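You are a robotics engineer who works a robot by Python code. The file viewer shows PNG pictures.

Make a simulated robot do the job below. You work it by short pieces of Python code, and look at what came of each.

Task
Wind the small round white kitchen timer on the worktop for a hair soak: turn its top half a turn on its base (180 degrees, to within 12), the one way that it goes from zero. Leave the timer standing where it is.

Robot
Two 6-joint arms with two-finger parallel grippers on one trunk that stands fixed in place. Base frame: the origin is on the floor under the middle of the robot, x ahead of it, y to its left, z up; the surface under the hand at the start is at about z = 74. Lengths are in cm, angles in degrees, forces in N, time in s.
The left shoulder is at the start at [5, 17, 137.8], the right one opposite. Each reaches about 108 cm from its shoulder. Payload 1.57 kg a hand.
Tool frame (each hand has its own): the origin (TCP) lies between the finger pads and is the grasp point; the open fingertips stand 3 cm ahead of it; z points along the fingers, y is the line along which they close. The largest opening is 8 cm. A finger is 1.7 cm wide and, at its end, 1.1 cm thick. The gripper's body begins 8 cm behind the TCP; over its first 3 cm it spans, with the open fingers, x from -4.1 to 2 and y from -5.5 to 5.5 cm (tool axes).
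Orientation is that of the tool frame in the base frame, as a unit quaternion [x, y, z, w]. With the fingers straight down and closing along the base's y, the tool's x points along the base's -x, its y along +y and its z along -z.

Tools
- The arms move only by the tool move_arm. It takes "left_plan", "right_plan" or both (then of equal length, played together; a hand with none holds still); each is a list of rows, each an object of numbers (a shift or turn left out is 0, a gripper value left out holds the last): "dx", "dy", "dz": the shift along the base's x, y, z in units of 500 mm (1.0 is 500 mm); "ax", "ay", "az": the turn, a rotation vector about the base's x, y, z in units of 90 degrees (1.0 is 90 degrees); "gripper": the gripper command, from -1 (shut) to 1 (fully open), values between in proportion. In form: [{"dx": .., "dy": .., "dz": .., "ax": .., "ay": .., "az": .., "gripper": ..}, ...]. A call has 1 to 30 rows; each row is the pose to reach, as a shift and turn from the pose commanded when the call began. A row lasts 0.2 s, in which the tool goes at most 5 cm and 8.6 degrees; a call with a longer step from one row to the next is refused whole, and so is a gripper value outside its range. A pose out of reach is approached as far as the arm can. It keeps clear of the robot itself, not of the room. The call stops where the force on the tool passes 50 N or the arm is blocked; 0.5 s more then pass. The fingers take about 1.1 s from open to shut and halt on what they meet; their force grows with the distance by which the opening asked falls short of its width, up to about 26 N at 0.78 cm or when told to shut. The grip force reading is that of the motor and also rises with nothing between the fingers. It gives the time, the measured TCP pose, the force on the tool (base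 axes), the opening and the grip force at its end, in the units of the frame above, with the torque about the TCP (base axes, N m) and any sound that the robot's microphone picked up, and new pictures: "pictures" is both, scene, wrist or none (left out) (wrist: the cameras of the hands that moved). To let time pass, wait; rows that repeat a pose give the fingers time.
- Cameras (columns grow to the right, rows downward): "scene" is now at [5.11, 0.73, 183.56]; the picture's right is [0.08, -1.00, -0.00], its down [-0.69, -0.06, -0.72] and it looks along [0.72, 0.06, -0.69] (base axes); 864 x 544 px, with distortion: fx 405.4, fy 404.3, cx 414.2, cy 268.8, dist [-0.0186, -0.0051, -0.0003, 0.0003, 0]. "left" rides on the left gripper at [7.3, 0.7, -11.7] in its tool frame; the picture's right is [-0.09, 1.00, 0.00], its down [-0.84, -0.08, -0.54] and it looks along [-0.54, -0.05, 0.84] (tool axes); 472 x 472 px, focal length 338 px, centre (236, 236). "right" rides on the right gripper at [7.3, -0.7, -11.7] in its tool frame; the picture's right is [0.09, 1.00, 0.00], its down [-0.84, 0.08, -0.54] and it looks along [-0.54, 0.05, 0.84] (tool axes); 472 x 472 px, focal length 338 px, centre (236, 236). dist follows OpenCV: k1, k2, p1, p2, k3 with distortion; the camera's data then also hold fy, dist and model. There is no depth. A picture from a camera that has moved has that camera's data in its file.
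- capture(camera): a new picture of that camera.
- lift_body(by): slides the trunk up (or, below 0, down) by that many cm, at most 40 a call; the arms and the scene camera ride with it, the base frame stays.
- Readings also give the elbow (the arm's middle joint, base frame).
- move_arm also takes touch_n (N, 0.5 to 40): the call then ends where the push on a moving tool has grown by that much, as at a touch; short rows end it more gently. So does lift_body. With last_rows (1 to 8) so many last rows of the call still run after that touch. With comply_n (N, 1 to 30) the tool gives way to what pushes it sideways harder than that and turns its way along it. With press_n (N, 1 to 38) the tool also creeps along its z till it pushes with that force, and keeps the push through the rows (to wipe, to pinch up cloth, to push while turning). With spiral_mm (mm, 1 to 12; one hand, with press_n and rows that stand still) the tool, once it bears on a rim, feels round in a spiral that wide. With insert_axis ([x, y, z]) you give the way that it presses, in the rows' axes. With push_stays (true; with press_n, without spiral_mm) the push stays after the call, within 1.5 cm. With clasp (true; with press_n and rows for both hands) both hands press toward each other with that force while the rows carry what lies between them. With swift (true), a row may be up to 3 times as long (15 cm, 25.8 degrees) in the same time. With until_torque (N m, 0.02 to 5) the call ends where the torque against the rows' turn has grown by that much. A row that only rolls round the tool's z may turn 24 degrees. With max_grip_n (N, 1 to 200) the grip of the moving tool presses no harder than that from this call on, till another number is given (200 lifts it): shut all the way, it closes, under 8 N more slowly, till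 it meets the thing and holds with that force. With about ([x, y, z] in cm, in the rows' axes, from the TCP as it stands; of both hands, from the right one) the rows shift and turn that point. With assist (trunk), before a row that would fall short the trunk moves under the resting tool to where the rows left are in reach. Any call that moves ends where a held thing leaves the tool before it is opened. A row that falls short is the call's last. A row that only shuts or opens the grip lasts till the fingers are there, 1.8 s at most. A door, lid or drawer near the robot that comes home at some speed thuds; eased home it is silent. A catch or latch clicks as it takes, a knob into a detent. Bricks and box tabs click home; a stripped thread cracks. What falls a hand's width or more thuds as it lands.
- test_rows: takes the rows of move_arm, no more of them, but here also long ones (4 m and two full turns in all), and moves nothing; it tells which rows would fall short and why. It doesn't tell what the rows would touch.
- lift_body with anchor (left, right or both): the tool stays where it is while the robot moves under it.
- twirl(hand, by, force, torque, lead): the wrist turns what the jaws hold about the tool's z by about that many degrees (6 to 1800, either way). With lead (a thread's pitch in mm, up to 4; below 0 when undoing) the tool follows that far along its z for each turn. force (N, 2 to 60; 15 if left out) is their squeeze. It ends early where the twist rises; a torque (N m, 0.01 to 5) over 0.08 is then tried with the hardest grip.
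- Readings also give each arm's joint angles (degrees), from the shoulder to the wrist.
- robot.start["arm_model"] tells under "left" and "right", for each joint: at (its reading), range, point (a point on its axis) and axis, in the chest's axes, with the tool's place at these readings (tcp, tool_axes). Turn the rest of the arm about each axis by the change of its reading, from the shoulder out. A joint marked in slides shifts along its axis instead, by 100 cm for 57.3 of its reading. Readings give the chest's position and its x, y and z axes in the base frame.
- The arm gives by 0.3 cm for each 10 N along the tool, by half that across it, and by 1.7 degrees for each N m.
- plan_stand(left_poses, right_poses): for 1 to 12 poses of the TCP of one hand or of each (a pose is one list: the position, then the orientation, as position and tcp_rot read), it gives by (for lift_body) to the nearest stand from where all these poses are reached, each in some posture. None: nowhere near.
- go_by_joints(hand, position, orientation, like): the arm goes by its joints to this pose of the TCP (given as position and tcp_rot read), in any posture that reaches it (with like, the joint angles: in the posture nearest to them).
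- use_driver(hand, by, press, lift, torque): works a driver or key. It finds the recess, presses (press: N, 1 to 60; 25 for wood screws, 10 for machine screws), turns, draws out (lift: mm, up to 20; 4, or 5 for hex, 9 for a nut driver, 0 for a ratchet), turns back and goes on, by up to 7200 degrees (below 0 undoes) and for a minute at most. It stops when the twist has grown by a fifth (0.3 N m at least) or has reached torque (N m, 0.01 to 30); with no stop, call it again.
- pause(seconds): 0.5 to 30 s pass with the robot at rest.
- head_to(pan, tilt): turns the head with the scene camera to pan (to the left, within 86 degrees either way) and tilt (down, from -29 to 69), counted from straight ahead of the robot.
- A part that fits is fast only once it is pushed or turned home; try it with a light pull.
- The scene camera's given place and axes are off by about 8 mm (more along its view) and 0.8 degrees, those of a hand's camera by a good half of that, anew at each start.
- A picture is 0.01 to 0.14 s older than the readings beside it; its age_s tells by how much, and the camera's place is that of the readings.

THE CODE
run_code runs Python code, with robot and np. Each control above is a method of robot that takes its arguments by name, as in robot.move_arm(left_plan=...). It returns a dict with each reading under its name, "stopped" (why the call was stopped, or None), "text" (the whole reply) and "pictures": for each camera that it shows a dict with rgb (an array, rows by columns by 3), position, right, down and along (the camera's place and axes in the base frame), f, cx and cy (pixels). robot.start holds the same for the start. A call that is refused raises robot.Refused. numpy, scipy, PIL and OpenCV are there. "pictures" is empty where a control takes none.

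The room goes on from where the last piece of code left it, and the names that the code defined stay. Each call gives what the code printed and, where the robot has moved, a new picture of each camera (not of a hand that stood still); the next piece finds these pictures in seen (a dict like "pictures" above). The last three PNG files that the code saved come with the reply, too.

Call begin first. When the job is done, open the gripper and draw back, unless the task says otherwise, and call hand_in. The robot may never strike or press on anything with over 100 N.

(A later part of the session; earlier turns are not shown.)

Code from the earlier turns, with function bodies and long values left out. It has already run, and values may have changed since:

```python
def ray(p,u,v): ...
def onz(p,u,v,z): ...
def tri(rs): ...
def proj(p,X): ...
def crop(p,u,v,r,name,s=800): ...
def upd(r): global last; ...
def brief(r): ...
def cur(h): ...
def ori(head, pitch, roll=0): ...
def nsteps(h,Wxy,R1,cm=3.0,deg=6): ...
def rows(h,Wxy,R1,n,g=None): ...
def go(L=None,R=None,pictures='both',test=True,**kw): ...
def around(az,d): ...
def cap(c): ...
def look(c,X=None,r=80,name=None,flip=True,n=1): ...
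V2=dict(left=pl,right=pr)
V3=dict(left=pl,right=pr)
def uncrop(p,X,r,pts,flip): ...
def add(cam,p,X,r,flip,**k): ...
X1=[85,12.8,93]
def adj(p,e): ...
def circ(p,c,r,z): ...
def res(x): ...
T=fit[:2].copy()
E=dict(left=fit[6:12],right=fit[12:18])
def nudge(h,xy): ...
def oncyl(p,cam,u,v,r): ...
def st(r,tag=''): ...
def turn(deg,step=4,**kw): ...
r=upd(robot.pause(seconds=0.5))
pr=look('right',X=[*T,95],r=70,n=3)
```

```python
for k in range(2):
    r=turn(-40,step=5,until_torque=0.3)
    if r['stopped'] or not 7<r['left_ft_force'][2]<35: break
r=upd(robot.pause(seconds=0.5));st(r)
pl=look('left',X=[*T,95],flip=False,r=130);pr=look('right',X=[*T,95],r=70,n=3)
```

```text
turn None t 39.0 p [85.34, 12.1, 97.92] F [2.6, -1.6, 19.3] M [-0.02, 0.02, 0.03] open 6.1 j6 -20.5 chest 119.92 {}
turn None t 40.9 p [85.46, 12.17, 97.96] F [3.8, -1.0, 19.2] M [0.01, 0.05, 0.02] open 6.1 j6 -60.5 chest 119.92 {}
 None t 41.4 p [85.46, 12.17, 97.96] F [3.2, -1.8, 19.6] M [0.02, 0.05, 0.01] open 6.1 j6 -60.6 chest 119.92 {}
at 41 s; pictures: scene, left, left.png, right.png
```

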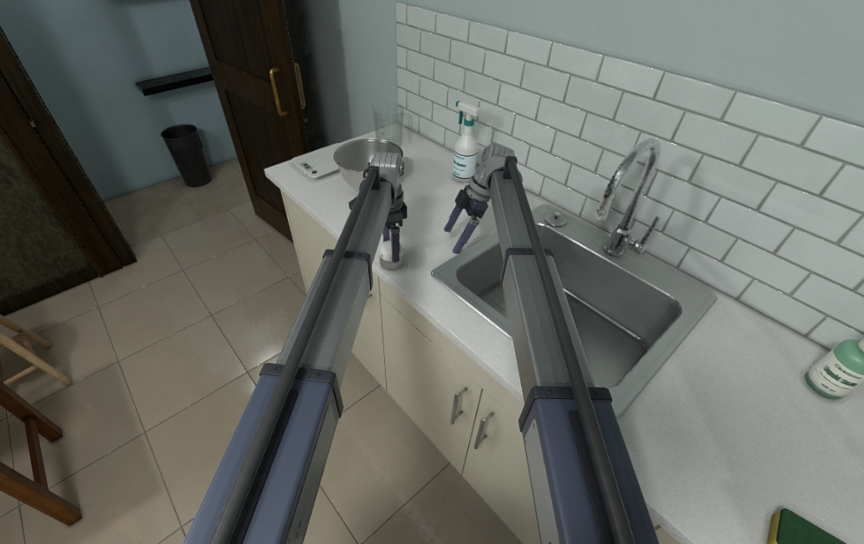

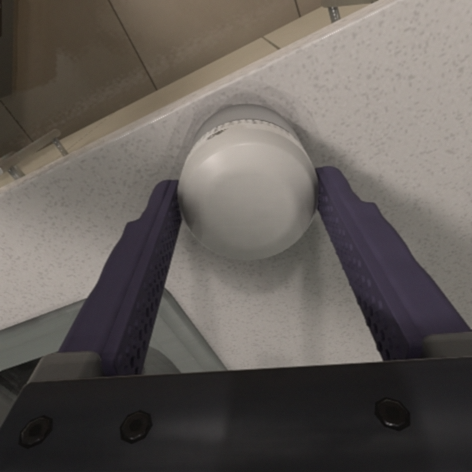

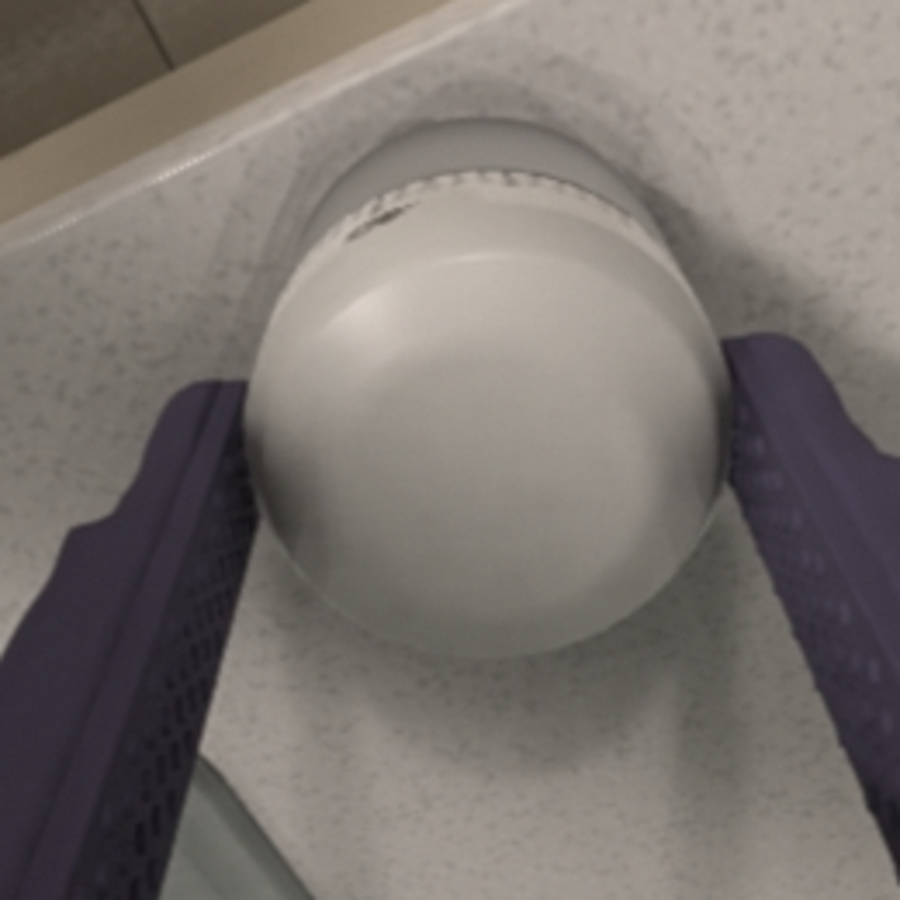

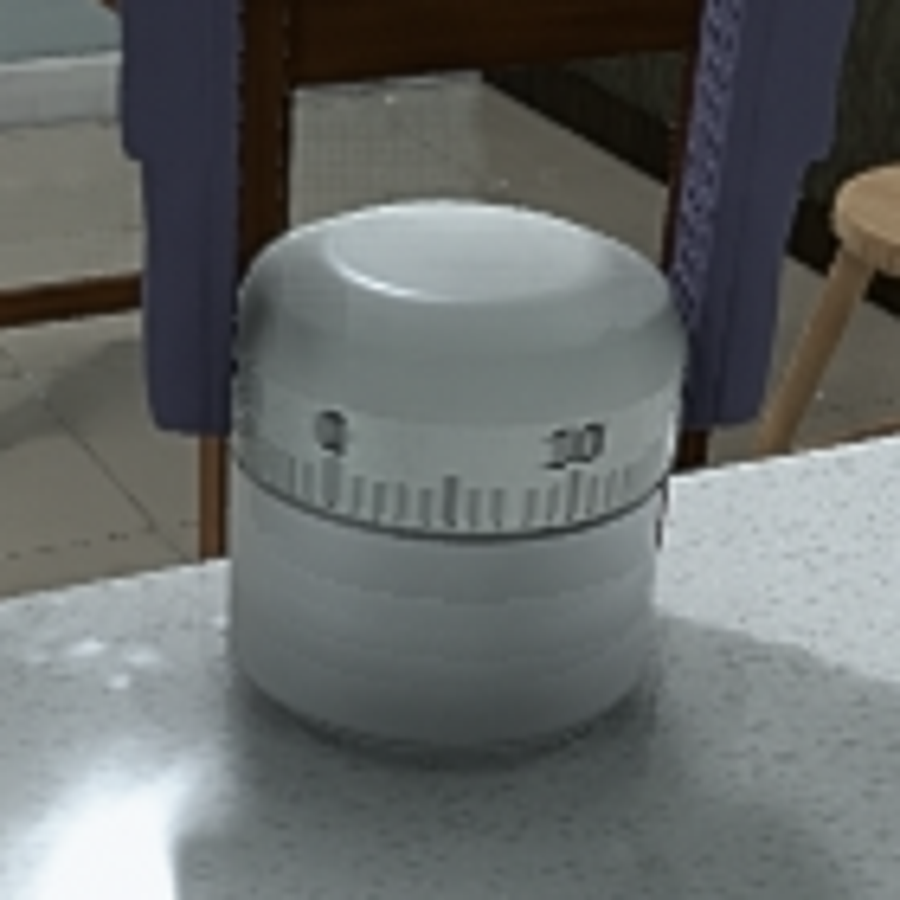

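```python
r=turn(-38,step=5,until_torque=0.3)
if not r['stopped']:
    rem=(43.6-181)-r['left_joint angles'][-1]
    r=turn(rem,step=4,until_torque=0.3)
r=upd(robot.pause(seconds=0.5));st(r)
pl=look('left',X=[*T,95],flip=False,r=110,n=3);pr=look('right',X=[*T,95],r=70,n=3)
```

```text
turn None t 43.4 p [85.43, 12.18, 97.96] F [-0.5, -1.7, 17.1] M [0.01, 0.01, 0.02] open 6.1 j6 -98.4 chest 119.92 {}
turn None t 45.8 p [85.41, 12.2, 97.96] F [1.8, -1.2, 16.9] M [0.01, 0.04, 0.02] open 6.1 j6 -137.3 chest 119.92 {}
 None t 46.3 p [85.41, 12.2, 97.95] F [0.5, -2.2, 16.6] M [0.02, -0.01, 0.03] open 6.1 j6 -137.3 chest 119.92 {}
at 46 s; pictures: scene, left, left.png, right.png
```

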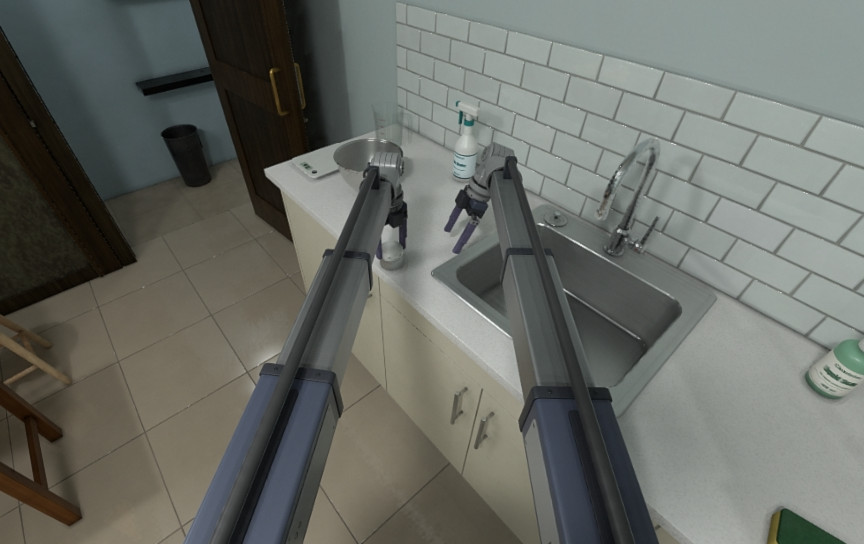

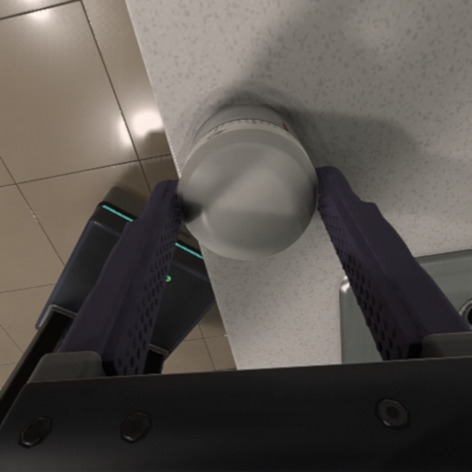

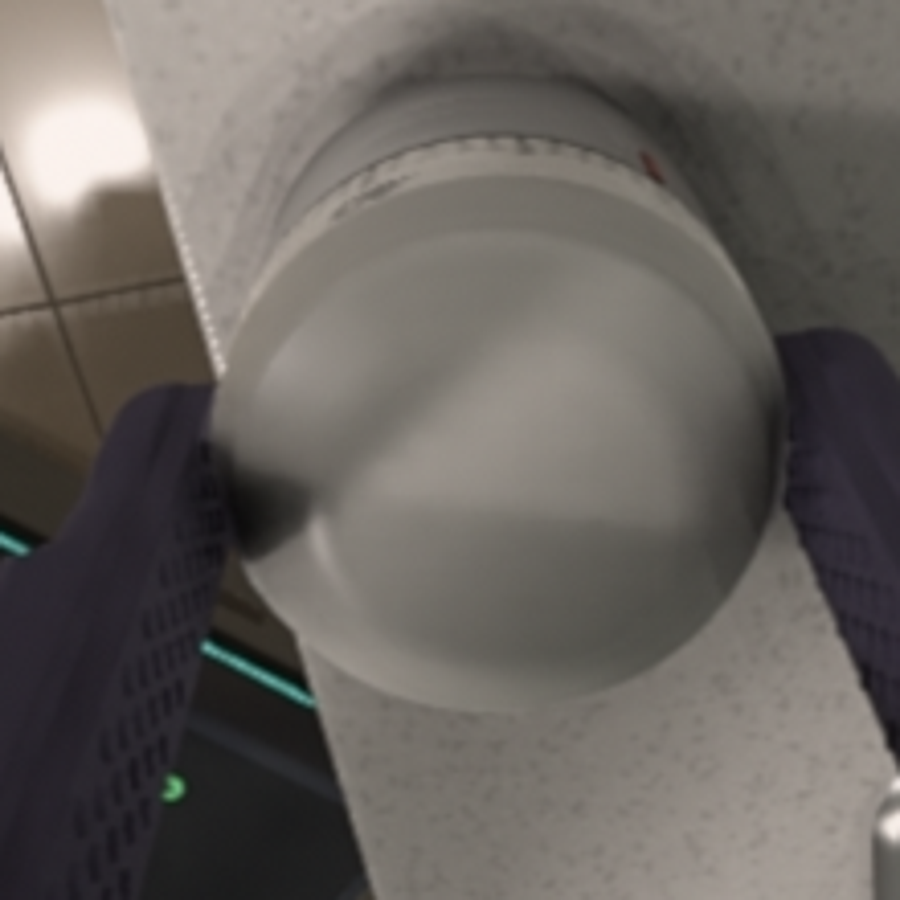

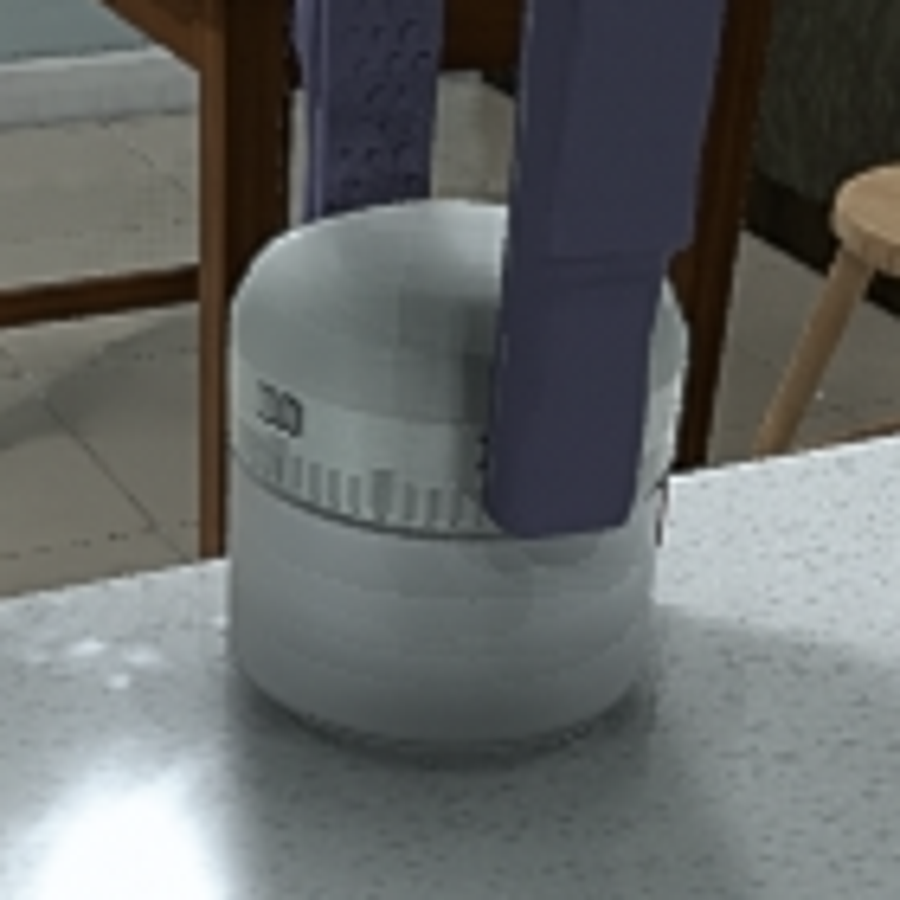

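```python
r=upd(robot.lift_body(by=0.07));st(r)
r=upd(robot.move_arm(left_plan=[dict(gripper=1)]*3,pictures='none'));st(r)
assert r['left_opening']>7.7
r=upd(robot.lift_body(by=5.7));st(r)
r=go(L=((91.3,15),ori(-155,0)),pictures='none')
print(r['text'])
pl=look('left',X=X1,n=3);pr=look('right',X=X1,n=3)
```

```text
None t 46.7 p [85.42, 12.2, 97.96] F [-0.8, -2.8, 9.9] M [0.01, 0.0, 0.03] open 6.1 j6 -137.3 chest 119.97 {}
 None t 48.4 p [85.47, 12.12, 97.89] F [-0.3, 0.4, -0.7] M [-0.01, -0.03, -0.01] open 7.98 j6 -137.3 chest 119.97 {}
 None t 49.7 p [85.51, 12.23, 103.47] F [0.4, 0.2, -0.8] M [-0.03, 0.02, 0.01] open 7.98 j6 -137.3 chest 125.54 {}
every row is in reach
stopped: None clock 51.4 chest [0.09, -0.01, 125.54]
left [91.24, 14.8, 103.47] [0.977, 0.215, -0.002, 0.0] F [0.0, 1.1, 0.8] M [0.02, 0.0, -0.02] open 7.98 0.0 [-1.5, 0.0, 13.0, 13.5, 0.1, -90.0, -153.7]
right [89.76, -4.43, 105.16] [0.779, -0.596, -0.154, -0.117] F [0.7, -0.1, -0.7] M [-0.01, -0.02, 0.02] open 7.99 0.0 [-3.0, 0.0, 13.2, 13.6, 21.7, -94.5, -101.2]
clock: 51.4
left_position: [91.24, 14.8, 103.47]
left_tcp_rot: [0.977, 0.215, -0.002, 0.0]
left_ft_force: [0.0, 1.1, 0.8]
left_moment: [0.02, 0.0, -0.02]
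left_opening: 7.98
left_grasp_force: 0.0
left_joint angles: [-1.5, 0.0, 13.0, 13.5, 0.1, -90.0, -153.7]
left_elbow: [81.09, 15.13, 125.69]
right_position: [89.76, -4.43, 105.16]
right_tcp_rot: [0.779, -0.596, -0.154, -0.117]
right_ft_force: [0.7, -0.1, -0.7]
right_moment: [-0.01, -0.02, 0.02]
right_opening: 7.99
right_grasp_force: 0.0
right_joint angles: [-3.0, 0.0, 13.2, 13.6, 21.7, -94.5, -101.2]
right_elbow: [81.79, -12.82, 125.53]
left joints allow a turn about the tool's z of: [10.0, -320.0]
trunk travel left (down, up): [-76.2, 20.8]
chest position: [0.09, -0.01, 125.54]
chest axes: [[1.0, 0.0, -0.0012], [0.0, 1.0, 0.0], [0.0012, 0.0, 1.0]]
head pan, tilt: [4.7, 43.9]
at 51 s; pictures: scene, right, left, left.png, right.png
```

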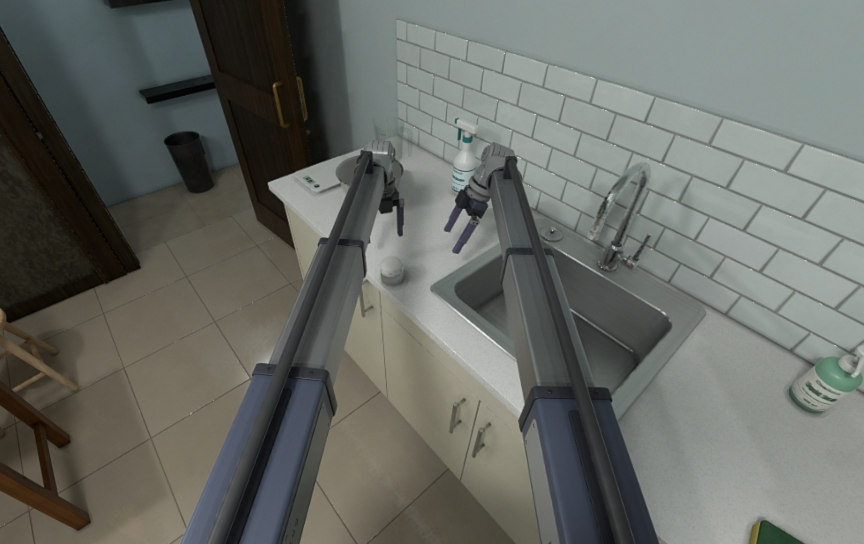

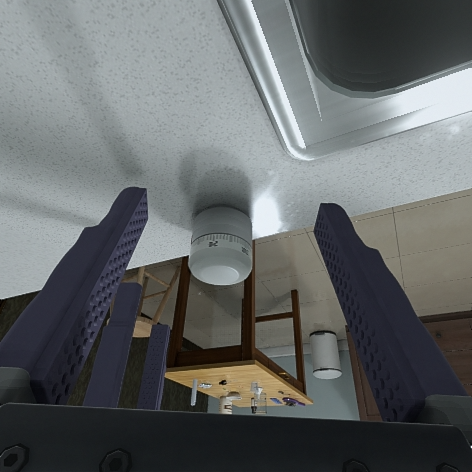

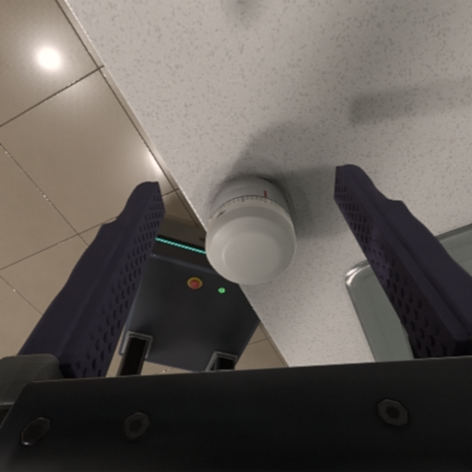

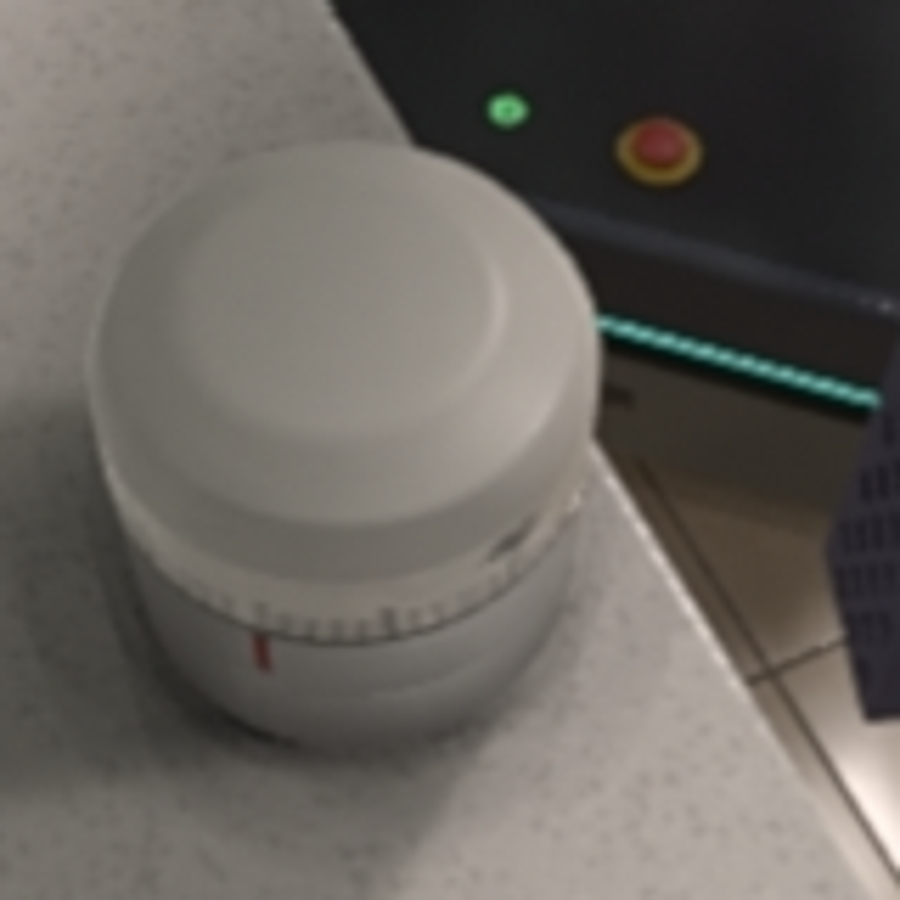

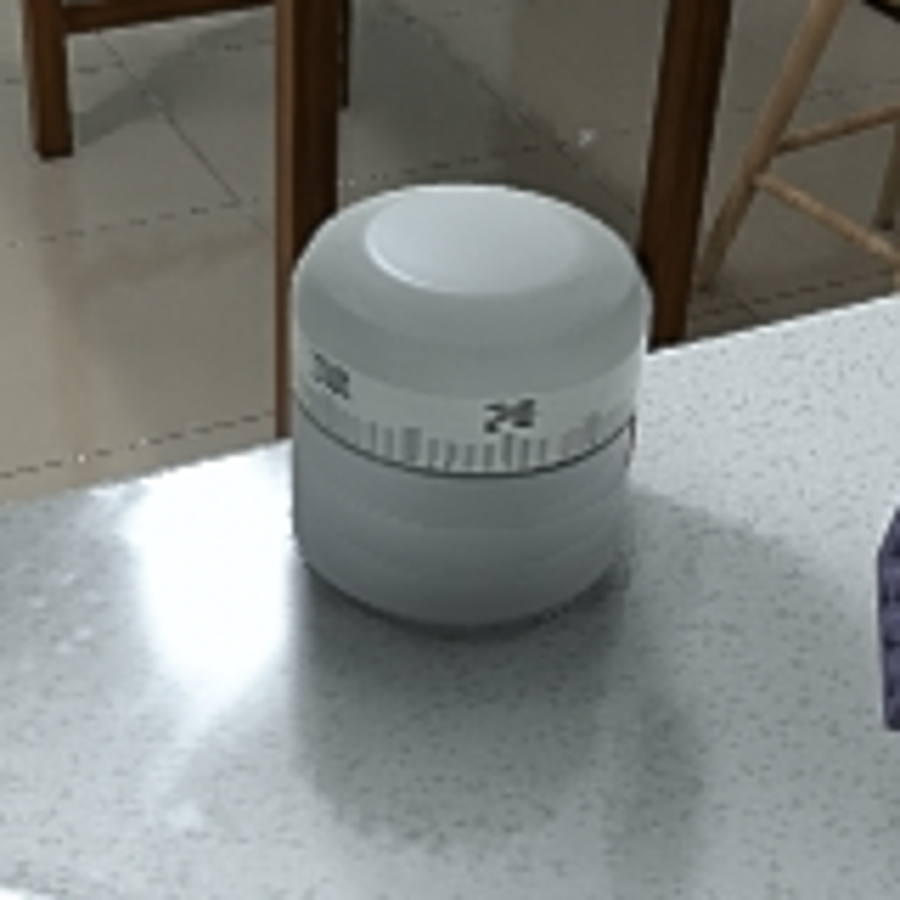

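```python
for nm,pt in dict(pointer=(263,650),l40=(510,545)).items():
    print(nm,oncyl(pl,'left',*uncrop(pl,X1,80,[pt],True)[0],3.11))
for nm,pt in dict(l10=(331,376),l20=(510,415),t20=(509,448)).items():
    print(nm,oncyl(pr,'right',*uncrop(pr,X1,80,[pt],True)[0],3.11))
r=upd(robot.pause(seconds=4))
pr2=look('right',X=X1,n=3,name='hold.png')
r=upd(robot.lift_body(by=12))
r=go(L=((72,20),ori(-30,0)),R=((74,-17),ori(30,0)),pictures='none')
```

```text
pointer (1.5, 94.2)
l40 (60.2, 95.78)
l10 (-122.8, 95.3)
l20 (-62.1, 95.4)
t20 (-61.6, 94.75)
every row is in reach
stopped: None clock 61.9 chest [0.22, -0.02, 137.57]
left [71.8, 20.21, 115.54] [0.26, 0.966, 0.0, -0.002] F [-0.5, -0.3, 0.4] M [0.03, -0.03, 0.0] open 7.98 0.1 [2.7, 0.0, 7.5, 7.9, -0.1, -90.2, -32.8]
right [73.81, -16.98, 115.61] [-0.259, 0.966, -0.002, 0.001] F [-0.2, 0.4, -0.6] M [0.01, 0.01, 0.0] open 7.99 0.1 [-0.1, 0.0, 8.1, 8.4, -0.1, -89.9, -29.9]
at 62 s; pictures: scene, right, left, hold.png
```

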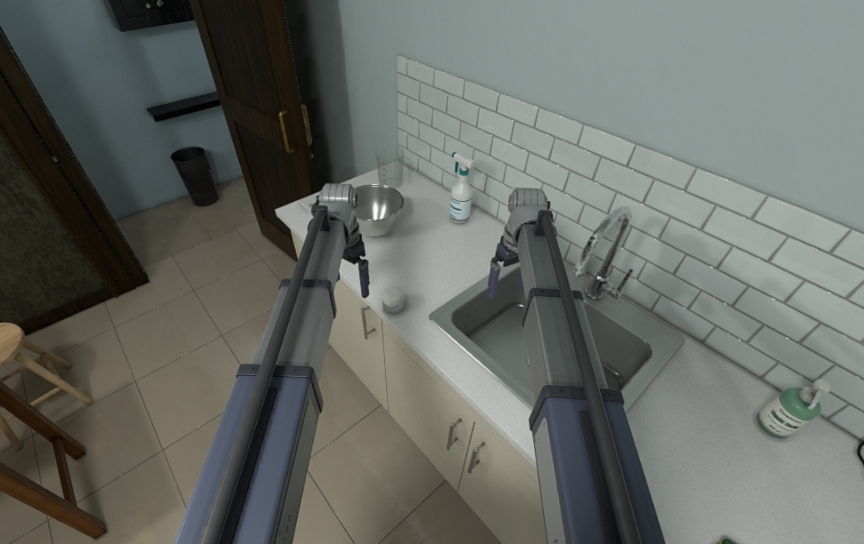

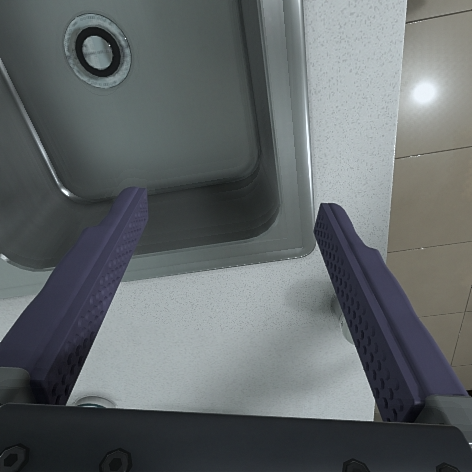

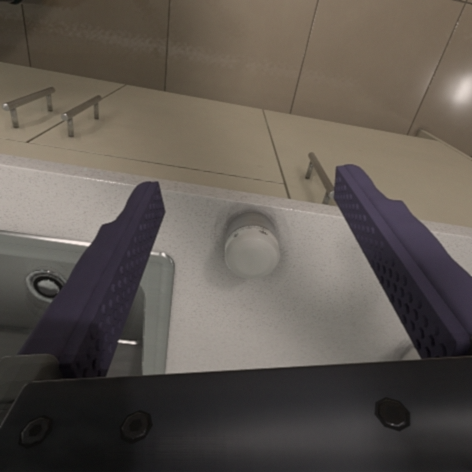

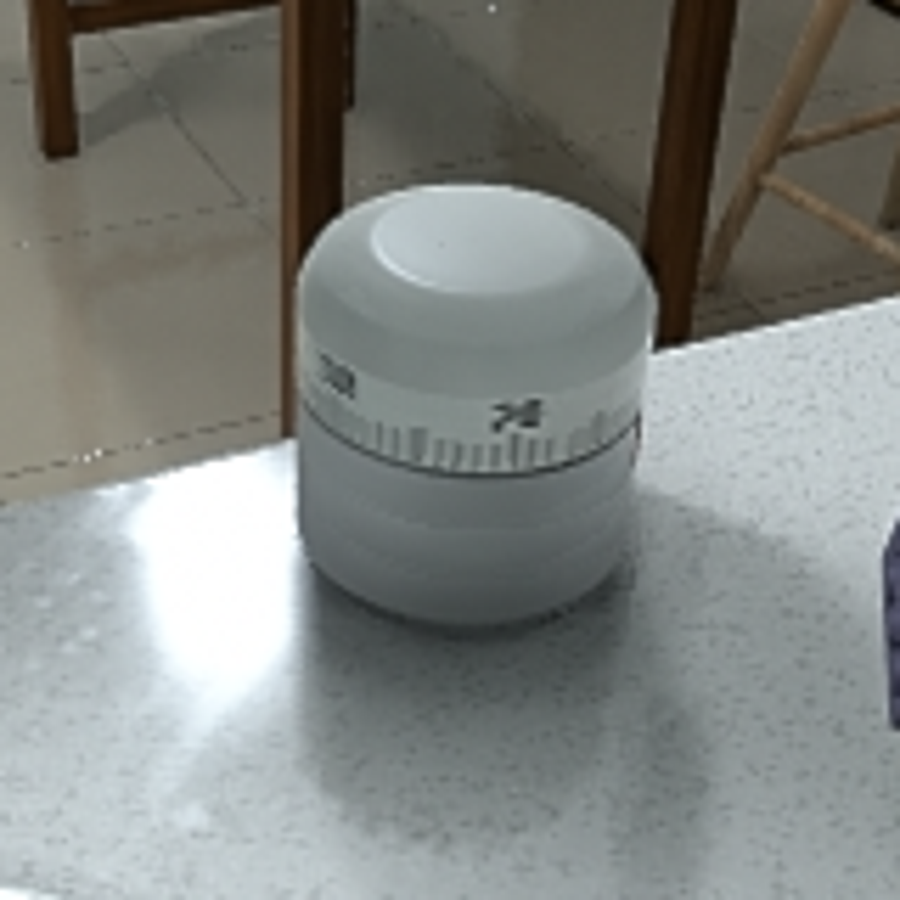

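Request:
hand_in()

```text
Handed in.
```

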